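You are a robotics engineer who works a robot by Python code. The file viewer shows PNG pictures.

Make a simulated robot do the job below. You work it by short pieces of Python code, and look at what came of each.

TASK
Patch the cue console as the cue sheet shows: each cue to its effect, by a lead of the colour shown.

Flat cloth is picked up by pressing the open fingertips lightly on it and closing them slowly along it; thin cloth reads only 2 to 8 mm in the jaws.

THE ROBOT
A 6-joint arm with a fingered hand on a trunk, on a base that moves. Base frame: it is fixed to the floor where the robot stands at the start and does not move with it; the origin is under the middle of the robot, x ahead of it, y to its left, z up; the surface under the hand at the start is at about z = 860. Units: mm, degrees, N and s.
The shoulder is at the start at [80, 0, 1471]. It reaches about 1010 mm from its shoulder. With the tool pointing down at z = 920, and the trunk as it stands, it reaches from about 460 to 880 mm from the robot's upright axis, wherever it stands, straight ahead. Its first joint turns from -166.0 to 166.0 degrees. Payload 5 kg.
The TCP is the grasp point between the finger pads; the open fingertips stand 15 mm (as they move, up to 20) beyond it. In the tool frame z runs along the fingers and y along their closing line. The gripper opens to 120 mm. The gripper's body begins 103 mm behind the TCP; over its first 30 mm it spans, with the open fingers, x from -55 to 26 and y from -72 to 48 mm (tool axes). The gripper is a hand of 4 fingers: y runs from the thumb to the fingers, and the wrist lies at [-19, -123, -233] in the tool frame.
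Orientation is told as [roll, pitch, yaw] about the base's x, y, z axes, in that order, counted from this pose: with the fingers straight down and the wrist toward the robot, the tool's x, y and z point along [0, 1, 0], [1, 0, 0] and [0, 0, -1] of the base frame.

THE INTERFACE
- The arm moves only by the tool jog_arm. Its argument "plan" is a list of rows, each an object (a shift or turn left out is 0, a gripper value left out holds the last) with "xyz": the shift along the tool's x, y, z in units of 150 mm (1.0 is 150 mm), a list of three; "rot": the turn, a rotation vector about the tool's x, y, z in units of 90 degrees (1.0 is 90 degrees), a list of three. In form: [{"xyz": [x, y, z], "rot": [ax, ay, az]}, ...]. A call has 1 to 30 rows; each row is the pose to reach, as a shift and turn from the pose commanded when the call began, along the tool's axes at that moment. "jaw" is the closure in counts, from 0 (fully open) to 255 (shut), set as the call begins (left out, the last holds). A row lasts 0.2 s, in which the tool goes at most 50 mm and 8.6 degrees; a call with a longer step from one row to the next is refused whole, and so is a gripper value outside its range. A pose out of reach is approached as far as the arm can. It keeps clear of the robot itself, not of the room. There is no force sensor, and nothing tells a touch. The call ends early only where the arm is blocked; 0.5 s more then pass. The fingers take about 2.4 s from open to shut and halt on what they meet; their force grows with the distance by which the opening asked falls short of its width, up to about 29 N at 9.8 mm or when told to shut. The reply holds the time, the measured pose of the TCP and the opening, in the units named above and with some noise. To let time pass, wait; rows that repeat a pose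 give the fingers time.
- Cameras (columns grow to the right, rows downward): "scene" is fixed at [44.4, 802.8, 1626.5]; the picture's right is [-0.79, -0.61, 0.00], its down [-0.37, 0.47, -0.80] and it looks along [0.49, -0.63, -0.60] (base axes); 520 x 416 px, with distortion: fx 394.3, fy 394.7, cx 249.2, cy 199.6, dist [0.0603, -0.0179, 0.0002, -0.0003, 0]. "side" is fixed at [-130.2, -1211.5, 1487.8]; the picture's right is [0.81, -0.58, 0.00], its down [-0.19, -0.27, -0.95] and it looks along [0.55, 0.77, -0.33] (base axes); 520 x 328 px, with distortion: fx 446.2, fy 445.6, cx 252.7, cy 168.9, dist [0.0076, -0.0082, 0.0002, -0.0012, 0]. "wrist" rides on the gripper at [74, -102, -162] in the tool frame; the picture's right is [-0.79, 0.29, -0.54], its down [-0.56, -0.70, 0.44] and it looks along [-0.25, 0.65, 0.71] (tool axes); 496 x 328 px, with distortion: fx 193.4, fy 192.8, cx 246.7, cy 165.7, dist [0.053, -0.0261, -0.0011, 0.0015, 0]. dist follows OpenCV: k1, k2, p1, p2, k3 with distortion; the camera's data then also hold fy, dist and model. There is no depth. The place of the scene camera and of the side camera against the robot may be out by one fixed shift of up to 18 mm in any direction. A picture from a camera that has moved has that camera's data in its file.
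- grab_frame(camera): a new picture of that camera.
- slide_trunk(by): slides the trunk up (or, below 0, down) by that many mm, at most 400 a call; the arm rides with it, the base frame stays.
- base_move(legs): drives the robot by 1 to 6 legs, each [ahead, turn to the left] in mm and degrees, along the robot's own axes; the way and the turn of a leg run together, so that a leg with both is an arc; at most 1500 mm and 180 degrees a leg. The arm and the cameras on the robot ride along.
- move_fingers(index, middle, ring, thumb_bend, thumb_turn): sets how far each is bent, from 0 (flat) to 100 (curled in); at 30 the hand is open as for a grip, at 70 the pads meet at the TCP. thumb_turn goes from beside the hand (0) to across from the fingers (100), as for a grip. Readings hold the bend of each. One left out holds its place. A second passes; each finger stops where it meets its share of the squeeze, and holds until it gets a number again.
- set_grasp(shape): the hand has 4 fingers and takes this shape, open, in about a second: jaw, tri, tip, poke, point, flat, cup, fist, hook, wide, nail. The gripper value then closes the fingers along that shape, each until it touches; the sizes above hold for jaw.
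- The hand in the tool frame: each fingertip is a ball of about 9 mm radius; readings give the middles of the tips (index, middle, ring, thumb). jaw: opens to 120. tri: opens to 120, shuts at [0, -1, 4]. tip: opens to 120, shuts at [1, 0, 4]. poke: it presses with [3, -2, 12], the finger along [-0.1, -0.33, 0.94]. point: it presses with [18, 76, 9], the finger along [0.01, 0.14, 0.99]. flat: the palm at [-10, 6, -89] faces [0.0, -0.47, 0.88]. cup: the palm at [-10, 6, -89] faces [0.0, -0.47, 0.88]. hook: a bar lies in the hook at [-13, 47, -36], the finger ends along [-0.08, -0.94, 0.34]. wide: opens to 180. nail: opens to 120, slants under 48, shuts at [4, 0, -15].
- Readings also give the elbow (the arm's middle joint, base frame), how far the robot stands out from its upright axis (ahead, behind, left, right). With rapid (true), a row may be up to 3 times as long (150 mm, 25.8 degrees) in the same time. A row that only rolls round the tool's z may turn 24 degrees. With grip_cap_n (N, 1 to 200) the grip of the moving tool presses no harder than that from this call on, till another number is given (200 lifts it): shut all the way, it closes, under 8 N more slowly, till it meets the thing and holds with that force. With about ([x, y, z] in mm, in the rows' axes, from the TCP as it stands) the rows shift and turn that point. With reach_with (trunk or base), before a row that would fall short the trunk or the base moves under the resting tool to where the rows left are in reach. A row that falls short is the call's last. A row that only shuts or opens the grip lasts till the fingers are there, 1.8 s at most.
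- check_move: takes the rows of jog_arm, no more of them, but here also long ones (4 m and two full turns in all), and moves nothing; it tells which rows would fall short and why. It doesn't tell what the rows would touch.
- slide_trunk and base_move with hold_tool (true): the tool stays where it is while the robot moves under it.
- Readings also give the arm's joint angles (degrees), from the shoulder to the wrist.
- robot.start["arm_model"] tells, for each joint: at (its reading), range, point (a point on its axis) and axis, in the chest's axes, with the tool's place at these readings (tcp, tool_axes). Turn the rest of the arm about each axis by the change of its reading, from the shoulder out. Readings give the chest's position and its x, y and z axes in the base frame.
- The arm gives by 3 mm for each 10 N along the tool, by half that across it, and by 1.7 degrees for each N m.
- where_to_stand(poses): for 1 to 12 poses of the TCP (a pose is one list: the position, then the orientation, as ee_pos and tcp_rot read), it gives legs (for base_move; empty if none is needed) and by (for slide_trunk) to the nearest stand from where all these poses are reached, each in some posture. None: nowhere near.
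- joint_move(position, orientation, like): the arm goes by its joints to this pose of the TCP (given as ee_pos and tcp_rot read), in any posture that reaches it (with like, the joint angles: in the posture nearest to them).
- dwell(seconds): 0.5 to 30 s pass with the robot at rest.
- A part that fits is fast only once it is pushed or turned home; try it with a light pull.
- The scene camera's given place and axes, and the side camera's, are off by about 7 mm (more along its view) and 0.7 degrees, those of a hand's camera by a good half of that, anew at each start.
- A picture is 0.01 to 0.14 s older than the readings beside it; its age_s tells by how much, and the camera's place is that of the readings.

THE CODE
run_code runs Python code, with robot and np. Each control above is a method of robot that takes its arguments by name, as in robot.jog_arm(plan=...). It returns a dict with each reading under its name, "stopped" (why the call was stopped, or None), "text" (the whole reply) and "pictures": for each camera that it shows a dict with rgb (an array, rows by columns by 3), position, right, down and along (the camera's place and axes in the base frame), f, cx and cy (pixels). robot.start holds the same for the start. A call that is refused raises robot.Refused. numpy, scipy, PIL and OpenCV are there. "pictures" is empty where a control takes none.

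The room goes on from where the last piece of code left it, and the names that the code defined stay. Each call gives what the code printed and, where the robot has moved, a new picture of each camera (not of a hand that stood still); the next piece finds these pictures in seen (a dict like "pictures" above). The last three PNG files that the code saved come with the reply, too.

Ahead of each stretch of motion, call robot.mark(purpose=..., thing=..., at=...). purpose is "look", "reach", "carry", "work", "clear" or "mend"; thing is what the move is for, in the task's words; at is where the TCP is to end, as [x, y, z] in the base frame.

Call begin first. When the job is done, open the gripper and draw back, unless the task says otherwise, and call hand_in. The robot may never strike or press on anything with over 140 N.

Request:
begin()

```text
The code runs in /workdir/runs/start0.
clock: 0.0
ee_pos: [701.1, -143.4, 1238.3]
tcp_rot: [0.0, 0.0, 0.1]
gripper_width: 119.6
shape: jaw
bend: [30.0, 30.0, 30.0, 30.0, 97.0]
fingertips: [[7.7, 67.3, 4.0], [-14.1, 69.5, 5.2], [-36.8, 68.8, -0.5], [-0.8, -69.5, 1.5]]
joint angles: [18.1, 43.9, 0.0, 104.0, 11.6, -111.9, -10.2]
elbow: [376.3, -94.4, 1204.6]
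trunk travel left (down, up): [-750.0, 90.0]
robot x, y, heading: [2.0, 2.0, -0.1]
stands out: [792.0, 296.0, 338.0, 338.0]
chest position: [-0.3, -0.3, 1470.9]
chest axes: [[1.0, 0.0, -0.0001], [0.0, 1.0, 0.0001], [0.0001, -0.0001, 1.0]]
at 0 s; pictures: scene, wrist, side
```

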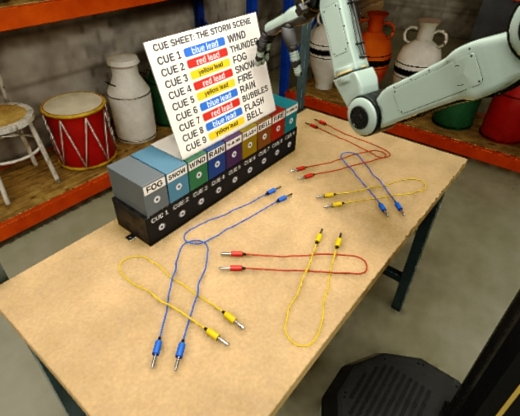

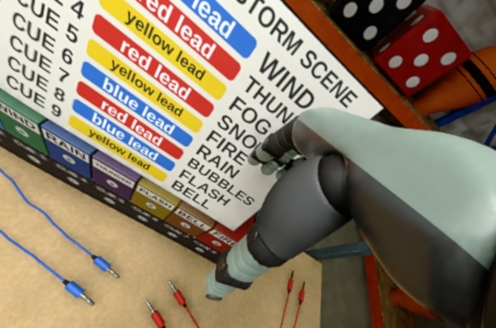

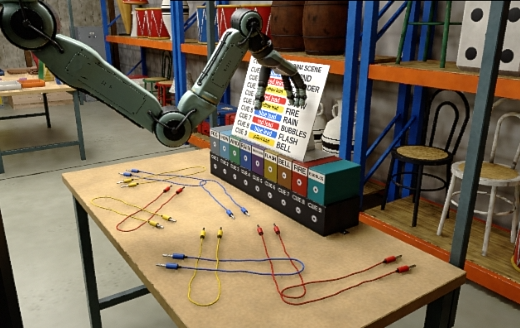

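```python
import numpy as np, cv2, json
from PIL import Image
print(robot.start.keys())
for k,v in robot.start.items():
    if k not in('pictures','text'): print(k,v)
for c,p in robot.start['pictures'].items():
    print(c,{k:v for k,v in p.items() if k!='rgb'})
def up(rgb,name,box=None,s=3):
    im=Image.fromarray(np.asarray(rgb).astype(np.uint8))
    if box: im=im.crop(box)
    im=im.resize((int(im.width*s),int(im.height*s)),Image.LANCZOS)
    im.save(name)
for c,p in robot.start['pictures'].items():
    up(p['rgb'],f'{c}.png',s=3)
```

```text
dict_keys(['stopped', 'text', 'clock', 'ee_pos', 'tcp_rot', 'gripper_width', 'shape', 'bend', 'fingertips', 'joint angles', 'elbow', 'trunk travel left (down, up)', 'robot x, y, heading', 'stands out', 'chest position', 'chest axes', 'pictures', 'arm_model'])
stopped None
clock 0.0
ee_pos [701.1, -143.4, 1238.3]
tcp_rot [0.0, 0.0, 0.1]
gripper_width 119.6
shape jaw
bend [30.0, 30.0, 30.0, 30.0, 97.0]
fingertips [[7.7, 67.3, 4.0], [-14.1, 69.5, 5.2], [-36.8, 68.8, -0.5], [-0.8, -69.5, 1.5]]
joint angles [18.1, 43.9, 0.0, 104.0, 11.6, -111.9, -10.2]
elbow [376.3, -94.4, 1204.6]
trunk travel left (down, up) [-750.0, 90.0]
robot x, y, heading [2.0, 2.0, -0.1]
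stands out [792.0, 296.0, 338.0, 338.0]
chest position [-0.3, -0.3, 1470.9]
chest axes [[1.0, 0.0, -0.0001], [0.0, 1.0, 0.0001], [0.0001, -0.0001, 1.0]]
arm_model {'at': [18.11, 43.87, 0.0, 104.04, 11.63, -111.89, -10.25], 'range': [[-164.0, 164.0], [-66.0, 124.0], [0.0, 0.0], [2.0, 147.0], [-164.0, 164.0], [-115.0, 115.0], [-172.0, 172.0]], 'point': [[79.8, 0.1, 105.1], [79.8, 0.1, 0.1], [160.3, -26.2, -88.0], [374.6, -96.3, -266.5], [460.6, -124.5, -194.9], [577.3, -162.6, 0.9], [619.4, -162.6, -55.0]], 'axis': [[0.0001, -0.0001, -1.0], [-0.3109, -0.9504, 0.0], [0.0, 0.0, 0.0], [-0.3109, -0.9504, 0.0], [0.5048, -0.1651, 0.8473], [-0.1421, -0.984, -0.1071], [0.6019, 0.0, -0.7986]], 'slides': [False, False, False, False, False, False, False], 'tcp': [700.3, -143.2, -232.1], 'tool_axes': [[0.0001, 1.0, 0.0], [1.0, -0.0001, 0.0001], [0.0001, 0.0, -1.0]]}
scene {'position': array([  44.4,  802.8, 1626.5]), 'right': array([-0.7888, -0.6147,  0.    ]), 'down': array([-0.3674,  0.4714, -0.8018]), 'along': array([ 0.4928, -0.6324, -0.5977]), 'f': 394.3, 'cx': 249.2, 'cy': 199.6, 'fy': 394.7, 'dist': array([ 0.0603, -0.0179,  0.0002, -0.0003,  0.    ]), 'model': 'radial', 'age_s': 0.023}
wrist {'position': array([ 599. ,  -68.4, 1401.3]), 'right': array([ 0.2873, -0.7899,  0.5417]), 'down': array([-0.7006, -0.559 , -0.4435]), 'along': array([ 0.6531, -0.2521, -0.7141]), 'f': 193.4, 'cx': 246.7, 'cy': 165.7, 'fy': 192.8, 'dist': array([ 0.053 , -0.0261, -0.0011,  0.0015,  0.    ]), 'model': 'radial', 'age_s': 0.03}
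side {'position': array([ -130.2, -1211.5,  1487.8]), 'right': array([ 0.8149, -0.5796,  0.    ]), 'down': array([-0.1888, -0.2655, -0.9454]), 'along': array([ 0.5479,  0.7705, -0.3258]), 'f': 446.2, 'cx': 252.7, 'cy': 168.9, 'fy': 445.6, 'dist': array([ 0.0076, -0.0082,  0.0002, -0.0012,  0.    ]), 'model': 'radial', 'age_s': 0.021}
at 0 s; pictures: scene.png, wrist.png, side.png
```

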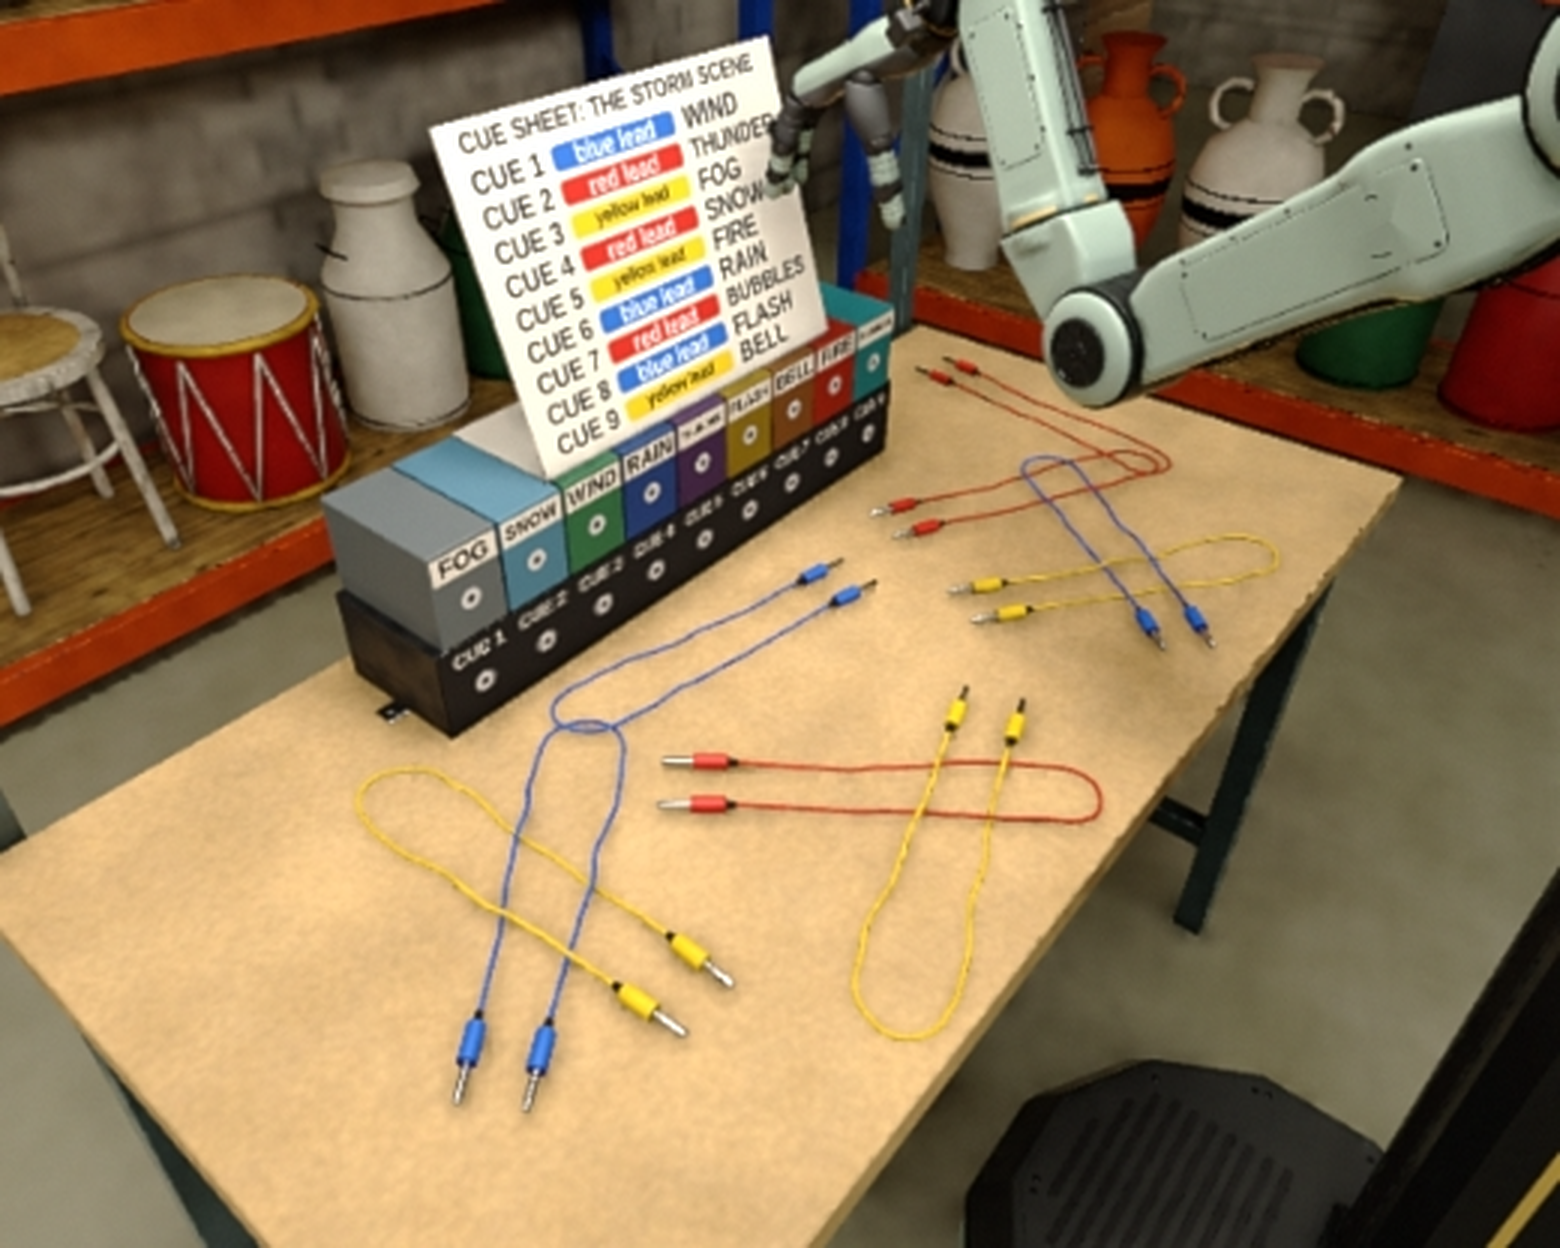

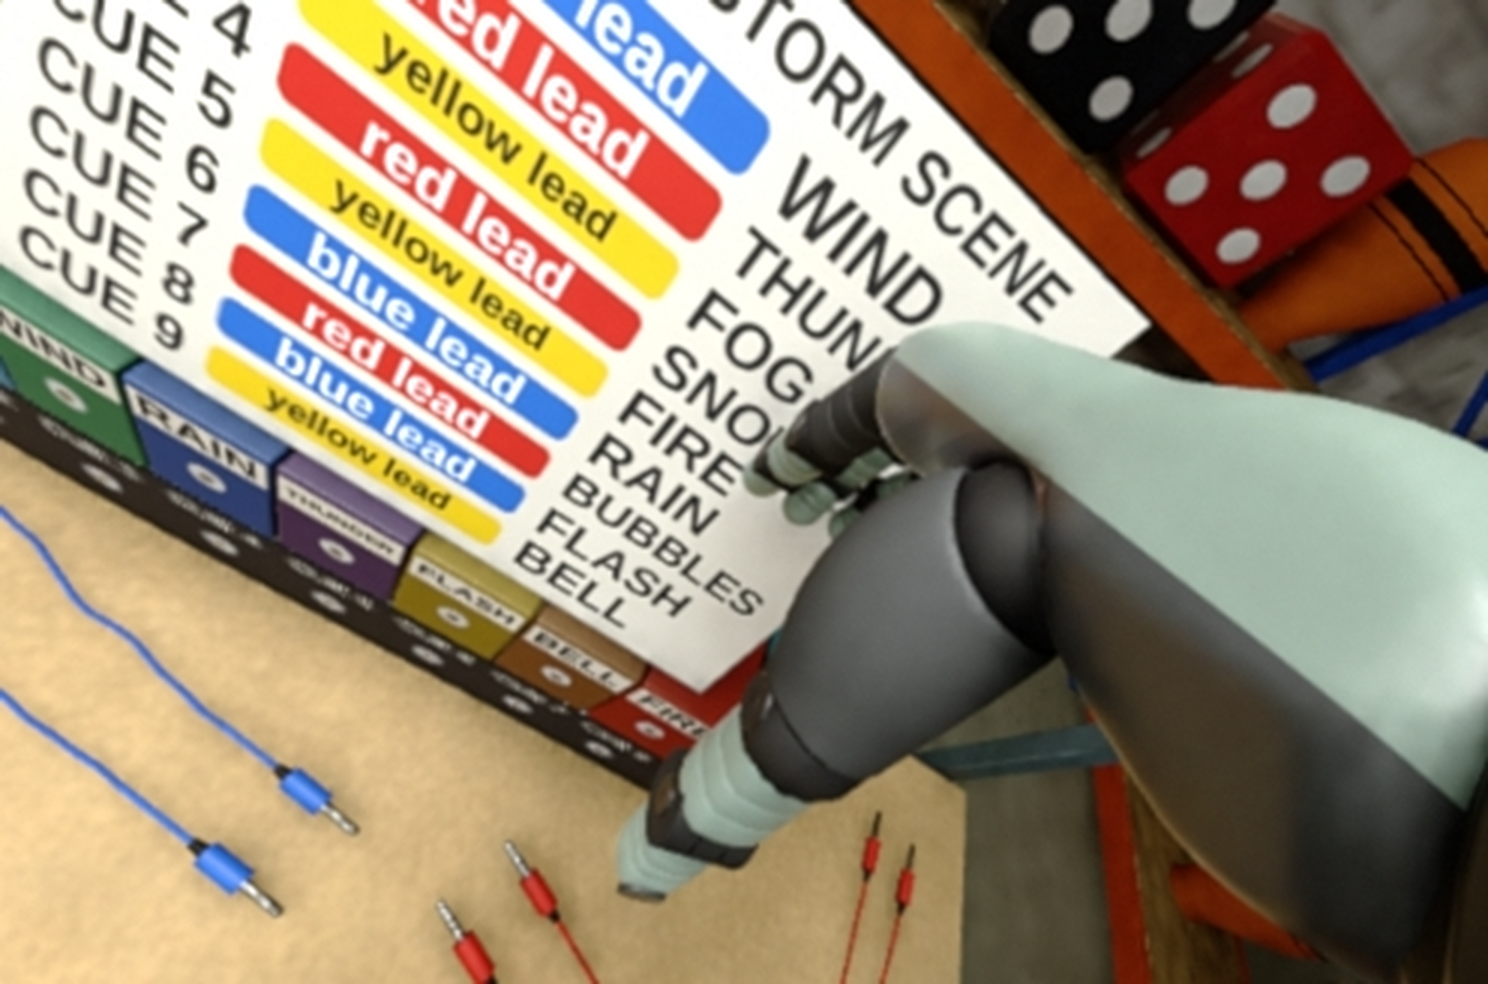

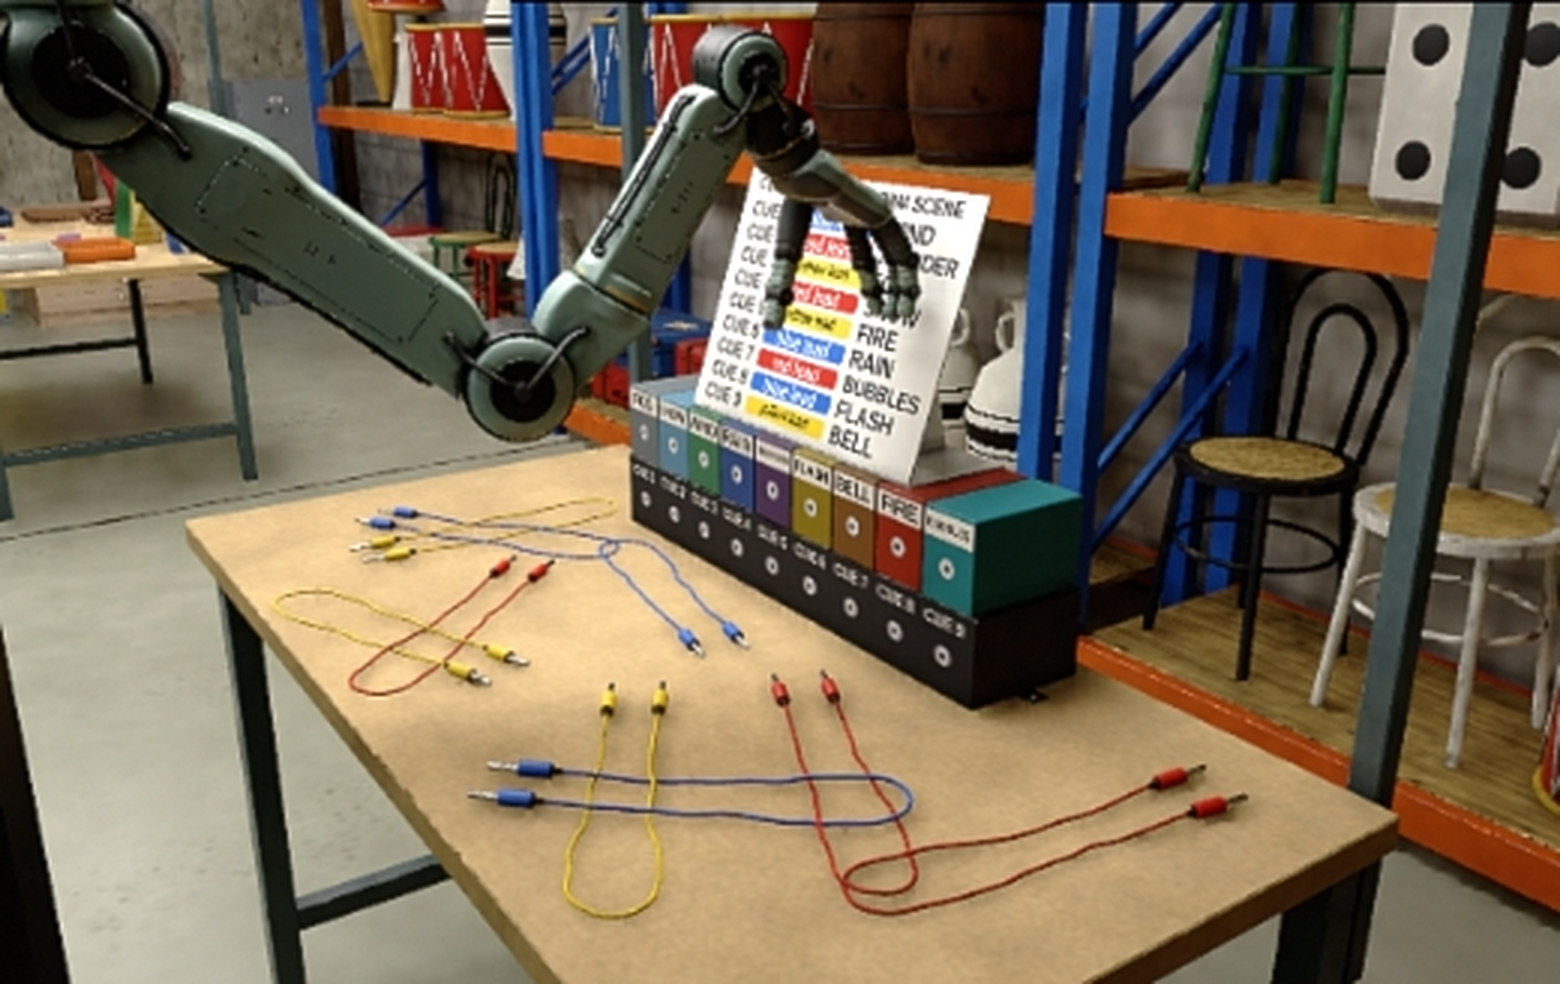

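```python
from scipy.spatial.transform import Rotation as Rot
from scipy.optimize import least_squares
import time
def grab(cam,n=1):
    acc=None
    for i in range(n):
        r=robot.grab_frame(camera=cam)
        p=r['pictures'][cam]
        a=np.asarray(p['rgb']).astype(float)
        acc=a if acc is None else acc+a
    p=dict(p); p['rgb']=acc/n
    p['ee_pos']=r.get('ee_pos'); p['tcp_rot']=r.get('tcp_rot')
    return p
def camR(p): return np.array([p['right'],p['down'],p['along']],float)
def K(p): return np.array([[p['f'],0,p['cx']],[0,p['fy'],p['cy']],[0,0,1.]])
def proj(p,X):
    X=np.atleast_2d(np.asarray(X,float))
    Xc=(X-p['position'])@camR(p).T
    x=Xc[:,0]/Xc[:,2];y=Xc[:,1]/Xc[:,2]
    k1,k2,p1,p2,k3=p['dist'];r2=x*x+y*y
    f=1+k1*r2+k2*r2*r2+k3*r2**3
    xd=x*f+2*p1*x*y+p2*(r2+2*x*x); yd=y*f+p1*(r2+2*y*y)+2*p2*x*y
    return np.stack([p['f']*xd+p['cx'],p['fy']*yd+p['cy']],1)
def ray(p,uv):
    uv=np.atleast_2d(np.asarray(uv,float))
    n=cv2.undistortPointsIter(uv.reshape(-1,1,2),K(p),np.array(p['dist']),None,None,(3,50,1e-9)).reshape(-1,2)
    d=np.c_[n,np.ones(len(n))]@camR(p)
    return d/np.linalg.norm(d,axis=1,keepdims=True)
def onz(p,uv,z):
    d=ray(p,uv); t=(z-p['position'][2])/d[:,2]
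    return p['position']+d*t[:,None]
def tri(obs):
    A=np.zeros((3,3));b=np.zeros(3);L=[]
    for p,uv in obs:
        d=ray(p,uv)[0];M=np.eye(3)-np.outer(d,d);A+=M;b+=M@p['position'];L.append((M,p['position']))
    X=np.linalg.solve(A,b)
    return X,[float(np.linalg.norm(M@(X-o))) for M,o in L]
from PIL import ImageDraw
def crop(p,box,s,name=None,pts=None,grid=10):
    rgb=p['rgb'] if isinstance(p,dict) else p
    x0,y0,x1,y1=[int(round(v)) for v in box]
    a=np.clip(rgb,0,255).astype(np.float32)
    M=np.array([[s,0,-(x0-0.5)*s-0.5],[0,s,-(y0-0.5)*s-0.5]],float)
    o=cv2.warpAffine(a,M,(int((x1-x0)*s),int((y1-y0)*s)),flags=cv2.INTER_CUBIC)
    im=Image.fromarray(np.clip(o,0,255).astype(np.uint8));d=ImageDraw.Draw(im)
    f=lambda u,v:((u-x0+0.5)*s-0.5,(v-y0+0.5)*s-0.5)
    if grid:
        for u in range((x0//grid+1)*grid,x1,grid):
            X,_=f(u,0);d.line([X,0,X,8],fill=(255,0,255));d.text((X-8,9),str(u),fill=(255,0,255))
        for v in range((y0//grid+1)*grid,y1,grid):
            _,Y=f(0,v);d.line([0,Y,8,Y],fill=(255,0,255));d.text((9,Y-5),str(v),fill=(255,0,255))
    if pts is not None:
        for u,v in np.atleast_2d(pts):
            X,Y=f(u,v);d.line([X-4,Y,X+4,Y],fill=(0,255,0));d.line([X,Y-4,X,Y+4],fill=(0,255,0))
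    if name: im.save(name)
    return im
t=time.time()
S0=grab('scene',12);D0=grab('side',12);W0=grab('wrist',12)
print(time.time()-t, W0['ee_pos'],W0['position'])
crop(S0,(100,85,310,255),7,'a.png');crop(D0,(200,115,370,245),8,'b.png');crop(W0,(0,80,330,328),4.5,'c.png')
```

```text
19.87638807296753 None [ 599.   -68.4 1401.3]
at 0 s; pictures: a.png, b.png, c.png
```

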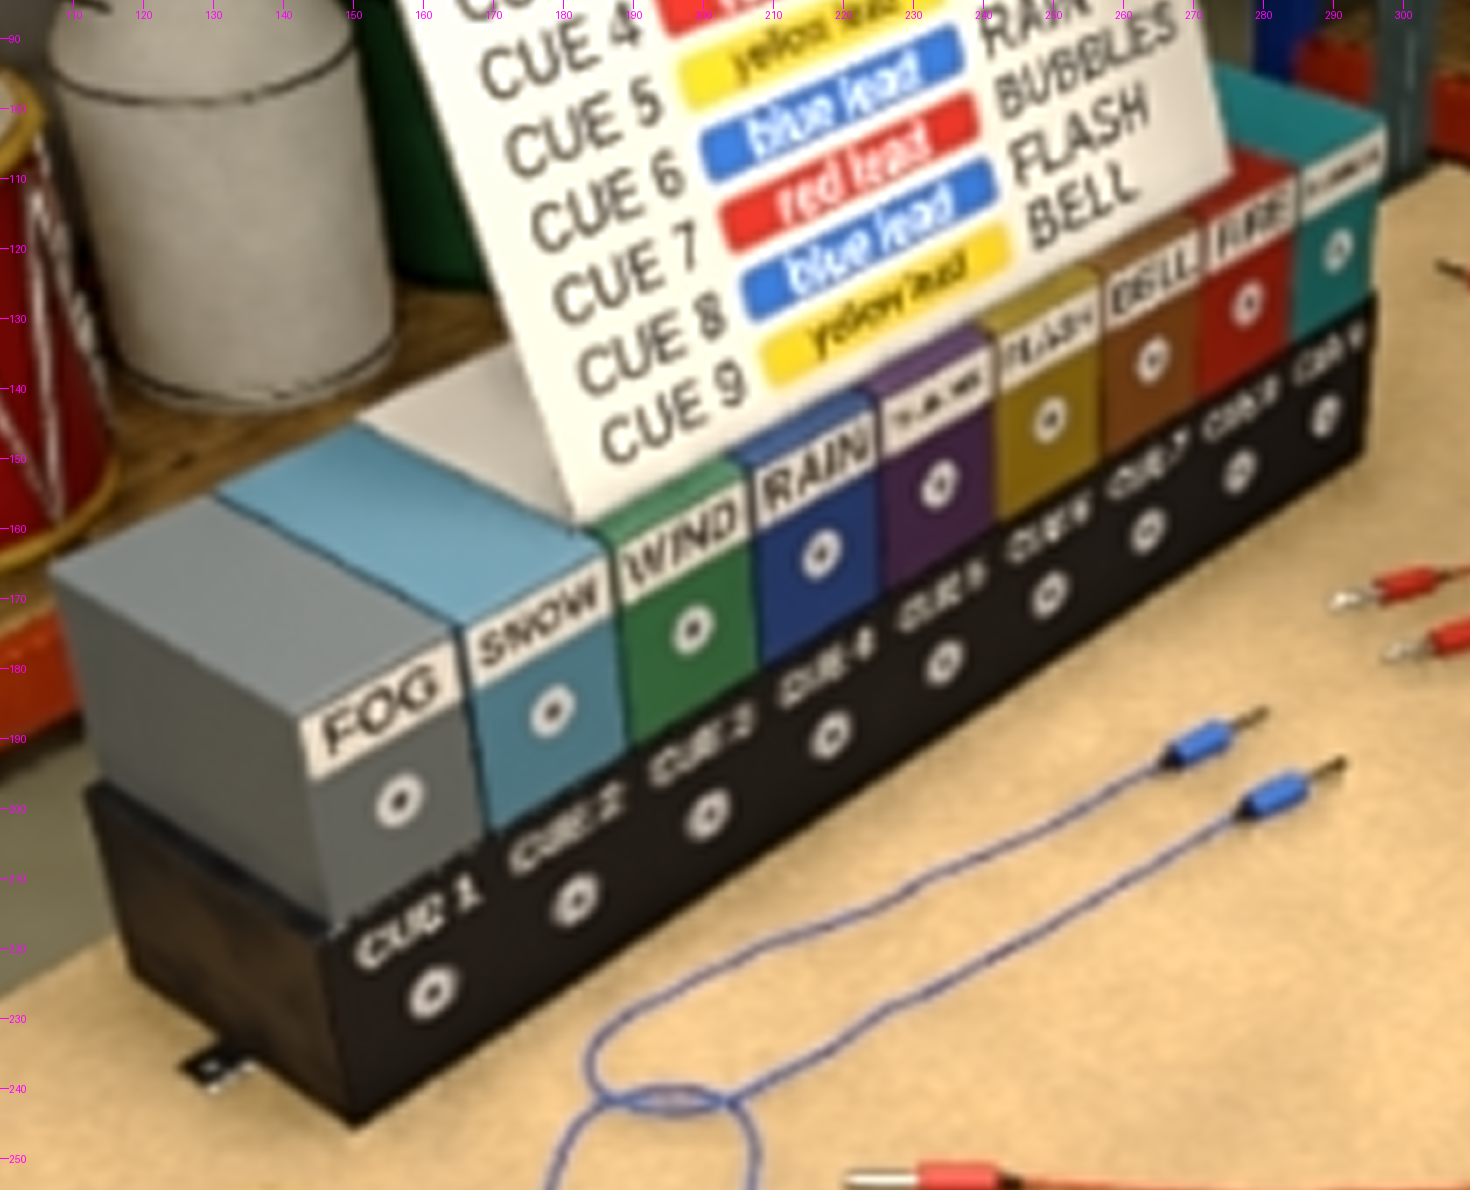

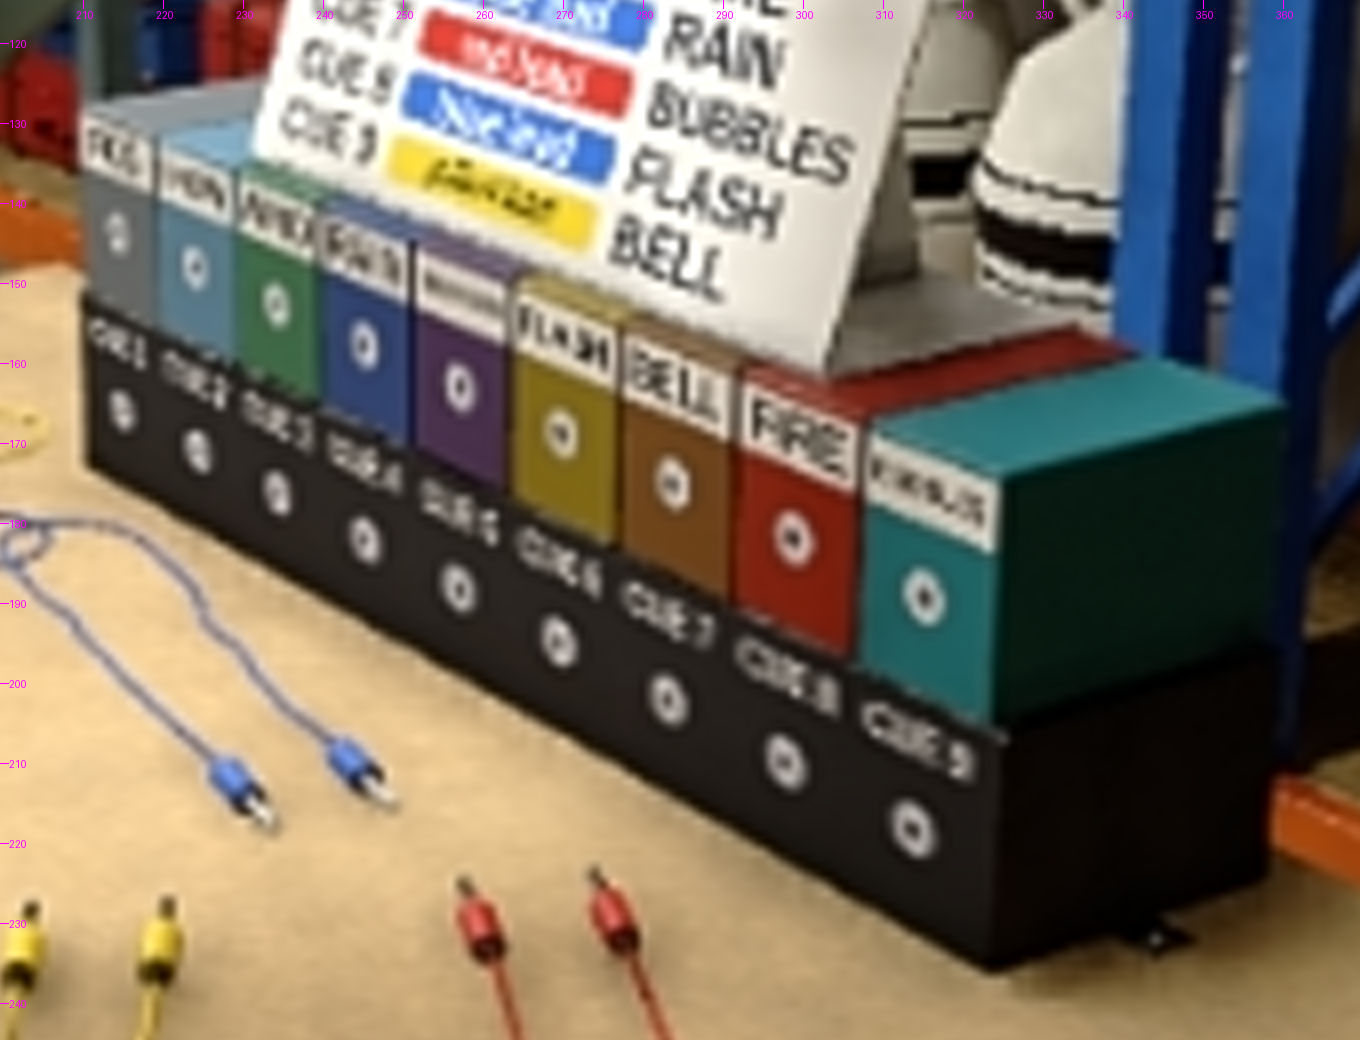

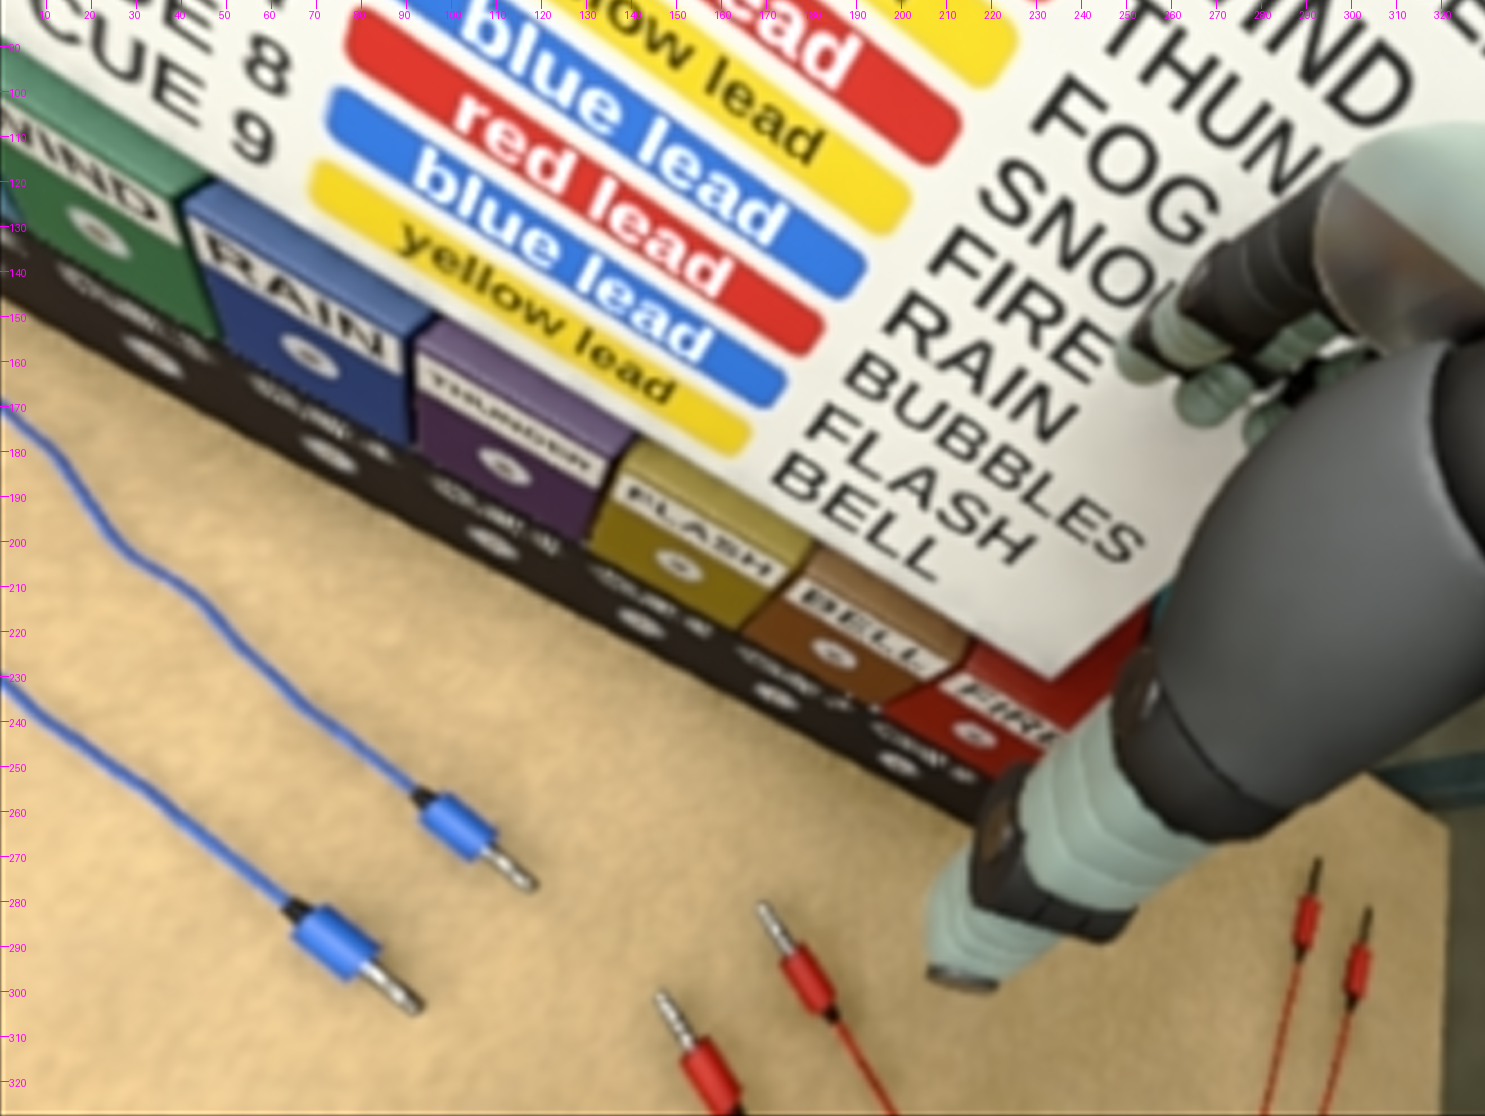

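```python
def ringc(p,uv,r=5):
    # centroid of the pale ring (min channel), hole filled
    g=p['rgb'].min(2)
    u,v=uv
    for it in range(3):
        s=8
        M=np.array([[s,0,-(u-r-1)*s],[0,s,-(v-r-1)*s]],float)
        n=int((2*r+2)*s)+1
        a=cv2.warpAffine(g.astype(np.float32),M,(n,n),flags=cv2.INTER_CUBIC)
        yy,xx=np.mgrid[:n,:n];c=(r+1)*s;rr=np.hypot(xx-c,yy-c)/s
        bg=np.median(a[(rr>r-0.5)&(rr<r+1)]);hi=np.percentile(a[rr<r],92)
        m=((a>(bg+hi)/2)&(rr<r+1)).astype(np.uint8)
        cs,_=cv2.findContours(m,cv2.RETR_EXTERNAL,cv2.CHAIN_APPROX_NONE)
        cc=max(cs,key=cv2.contourArea);h=cv2.convexHull(cc);mo=cv2.moments(h)
        u+= (mo['m10']/mo['m00']-c)/s; v+=(mo['m01']/mo['m00']-c)/s
    return np.array([u,v])
fS=lambda X,Y:(100-0.5+(X+0.5)/7,85-0.5+(Y+0.5)/7)
fD=lambda X,Y:(200-0.5+(X+0.5)/8,115-0.5+(Y+0.5)/8)
fW=lambda X,Y:(0-0.5+(X+0.5)/4.5,80-0.5+(Y+0.5)/4.5)
sE=[(398,800),(552,710),(691,630),(820,553),(939,484),(1048,418),(1151,358),(1246,302),(1336,249)]
sC=[(433,991),(575,898),(708,813),(830,735),(944,663),(1048,593),(1147,530),(1239,471),(1324,415)]
dE=[(117,232),(195,268),(276,304),(364,345),(460,388),(561,433),(673,483),(793,537),(923,595)]
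dC=[(123,411),(198,451),(277,493),(365,540),(458,588),(559,641),(668,699),(785,762),(913,829)]
wE={2:(98,232),3:(307,356),4:(504,466),5:(678,566),6:(833,653),7:(973,733)}
wC={2:(154,358),3:(329,456),4:(492,545),5:(641,623),6:(776,696),7:(897,763)}
OB={}
for row,ss,dd,ww in(('E',sE,dE,wE),('C',sC,dC,wC)):
    for i in range(9):
        o={'S':ringc(S0,fS(*ss[i]),4.6),'D':ringc(D0,fD(*dd[i]),4.2)}
        if i in ww:o['W']=np.array(fW(*ww[i]))
        OB[row+str(i+1)]=o
CAM={'S':S0,'D':D0,'W':W0}
for k,o in OB.items():
    X,e=tri([(CAM[c],o[c]) for c in 'SD'])
    print(k,X.round(1),np.round(e,1),[o[c].round(2) for c in o], (proj(W0,X)[0]-o['W']).round(1) if 'W' in o else '')
crop(S0,(110,240,260,380),9,'a.png');crop(S0,(210,200,380,355),8,'b.png');crop(S0,(255,110,435,225),8,'c.png')
```

```text
E1 [ 750.9  291.7 1000.7] [3.5 3.5] [array([156.61, 198.89]), array([214.24, 143.62])] 
E2 [ 748.6  215.1 1001. ] [3.2 3.2] [array([178.46, 186.11]), array([223.86, 147.95])] 
E3 [ 745.9  138.4 1001.4] [3. 3.] [array([198.54, 174.44]), array([234.09, 152.61]), array([ 21.39, 131.17])] [22.5  9.7]
E4 [ 743.5   61.6 1001.6] [2.9 2.9] [array([216.92, 163.65]), array([245.15, 157.64]), array([ 67.83, 158.72])] [21.1  8.7]
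E5 [ 741.3  -14.5 1002. ] [2.8 2.8] [array([233.71, 153.74]), array([257.  , 162.96]), array([111.61, 183.17])] [17.9  7.8]
E6 [ 738.3  -91.3 1002.7] [2.5 2.5] [array([249.57, 144.46]), array([269.77, 168.71]), array([150.28, 205.39])] [15.7  7.2]
E7 [ 735.9 -167.9 1003.1] [2.1 2.1] [array([264.19, 135.9 ]), array([283.74, 174.93]), array([184.72, 224.72])] [14.3  7.3]
E8 [ 733.3 -244.3 1003.4] [2.1 2.1] [array([277.79, 127.87]), array([298.78, 181.81]), array([215.83, 242.5 ])] [13.1  7.5]
E9 [ 730.  -320.9 1004.5] [2. 2.] [array([290.75, 120.22]), array([315.07, 189.14])] 
C1 [750.7 291.9 906.1] [3.5 3.5] [array([161.31, 226.25]), array([214.81, 165.79])] 
C2 [748.6 215.4 906.2] [3.2 3.2] [array([181.83, 213.04]), array([224.29, 170.83])] 
C3 [745.8 139.2 906.6] [3. 3.] [array([200.76, 200.89]), array([234.26, 176.16]), array([ 33.83, 159.17])] [18.6  6.6]
C4 [743.5  62.  906.9] [2.8 2.8] [array([218.28, 189.51]), array([245.23, 181.96]), array([ 72.72, 180.94])] [17.4  6. ]
C5 [741.  -14.3 907.6] [2.3 2.3] [array([234.44, 179.14]), array([256.86, 188.  ]), array([108.94, 200.72])] [15.3  5.4]
C6 [738.5 -91.  907.8] [2.2 2.2] [array([249.49, 169.43]), array([269.43, 194.72]), array([142.06, 218.06])] [13.5  5.7]
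C7 [ 736.  -167.9  908.3] [2. 2.] [array([263.54, 160.31]), array([283.09, 201.96]), array([172.06, 234.28])] [12.3  5.8]
C8 [ 733.2 -244.1  908.9] [1.8 1.8] [array([276.64, 151.84]), array([297.71, 209.74]), array([198.94, 249.17])] [11.7  6.1]
C9 [ 730.5 -320.3  909.5] [1.6 1.6] [array([288.9 , 143.88]), array([313.68, 218.16])]
at 0 s; pictures: a.png, b.png, c.png
```

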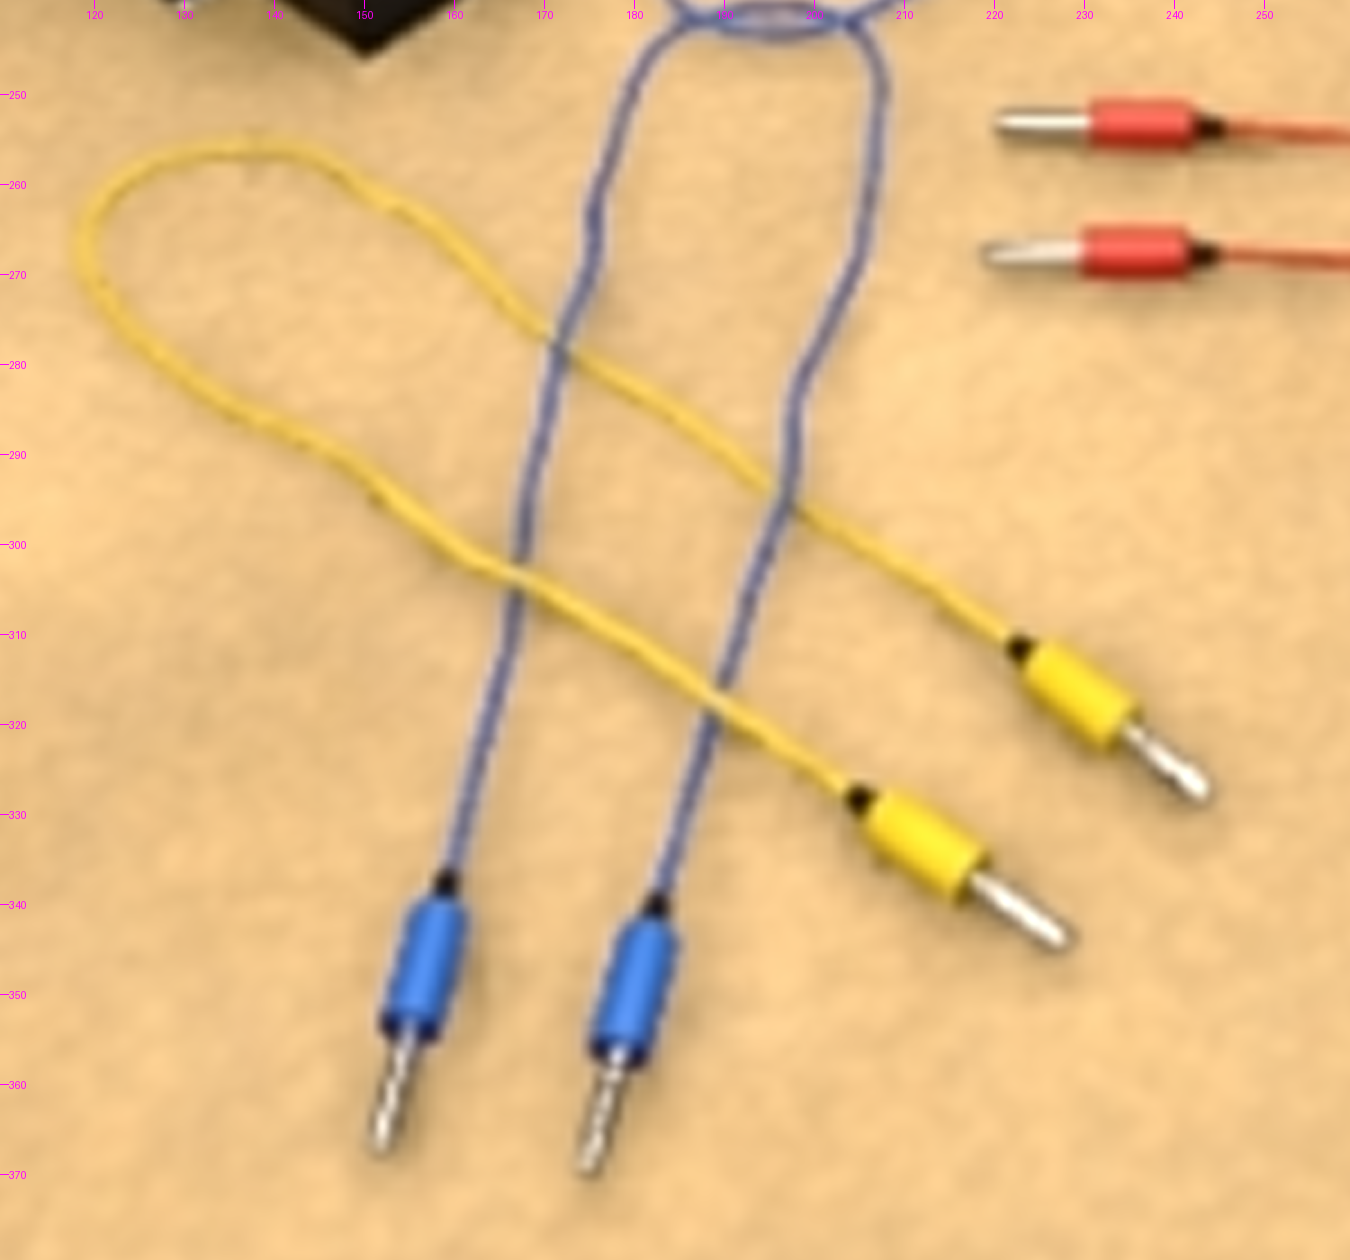

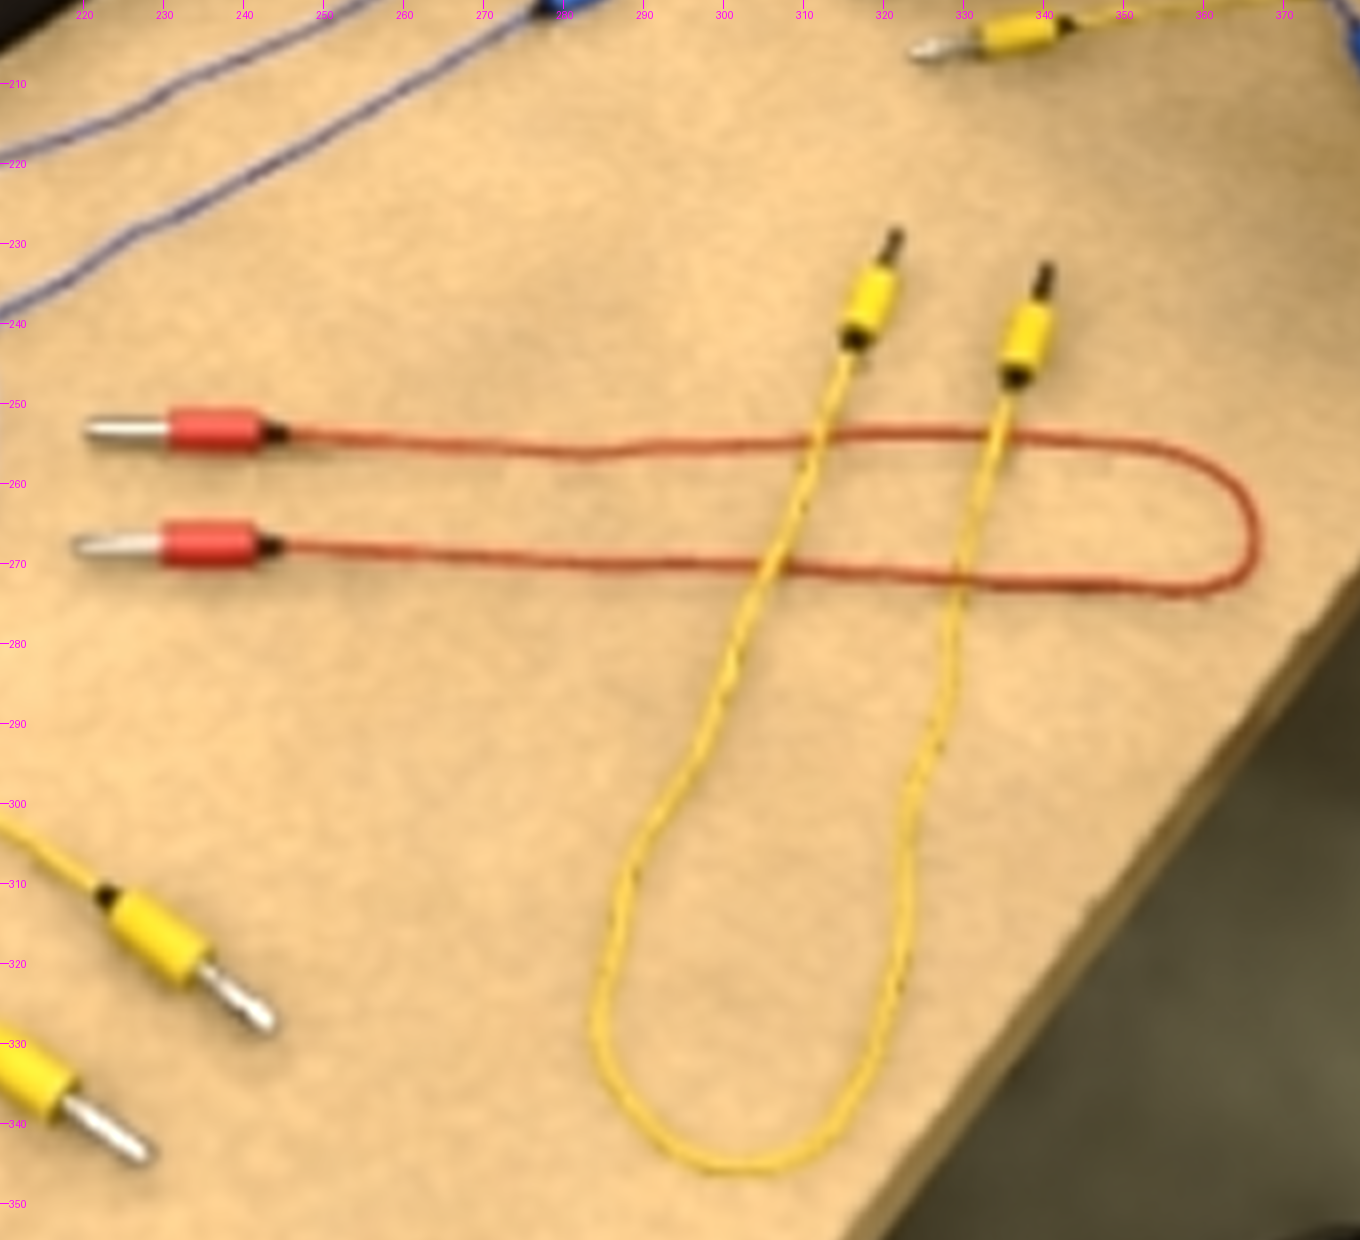

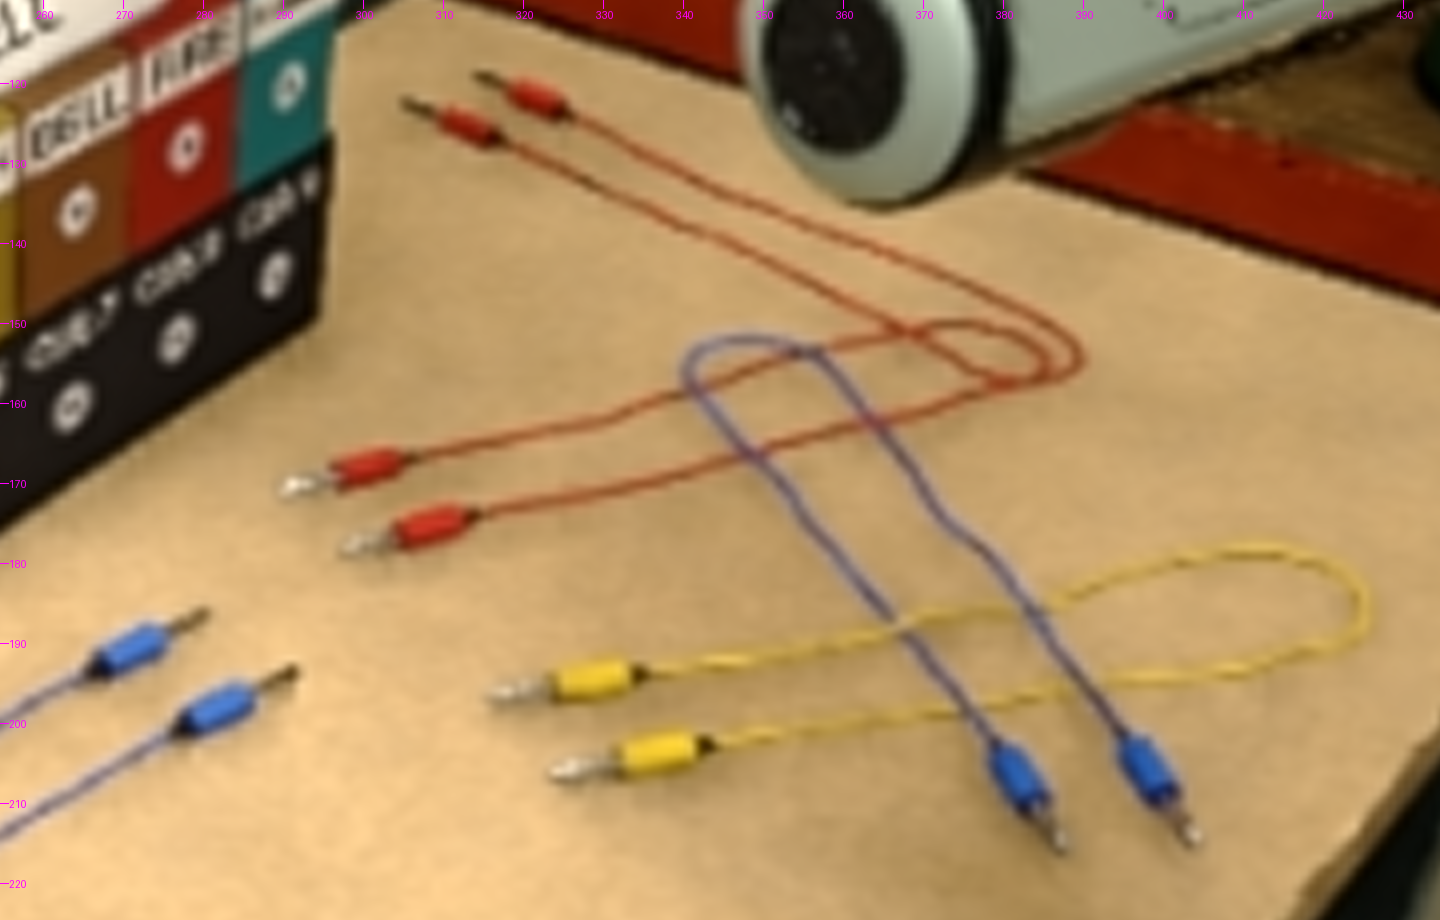

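```python
crop(D0,(85,155,255,240),9,'a.png');crop(D0,(150,215,320,315),9,'b.png');crop(D0,(260,230,430,315),9,'c.png')
```

```text
at 0 s; pictures: a.png, b.png, c.png
```

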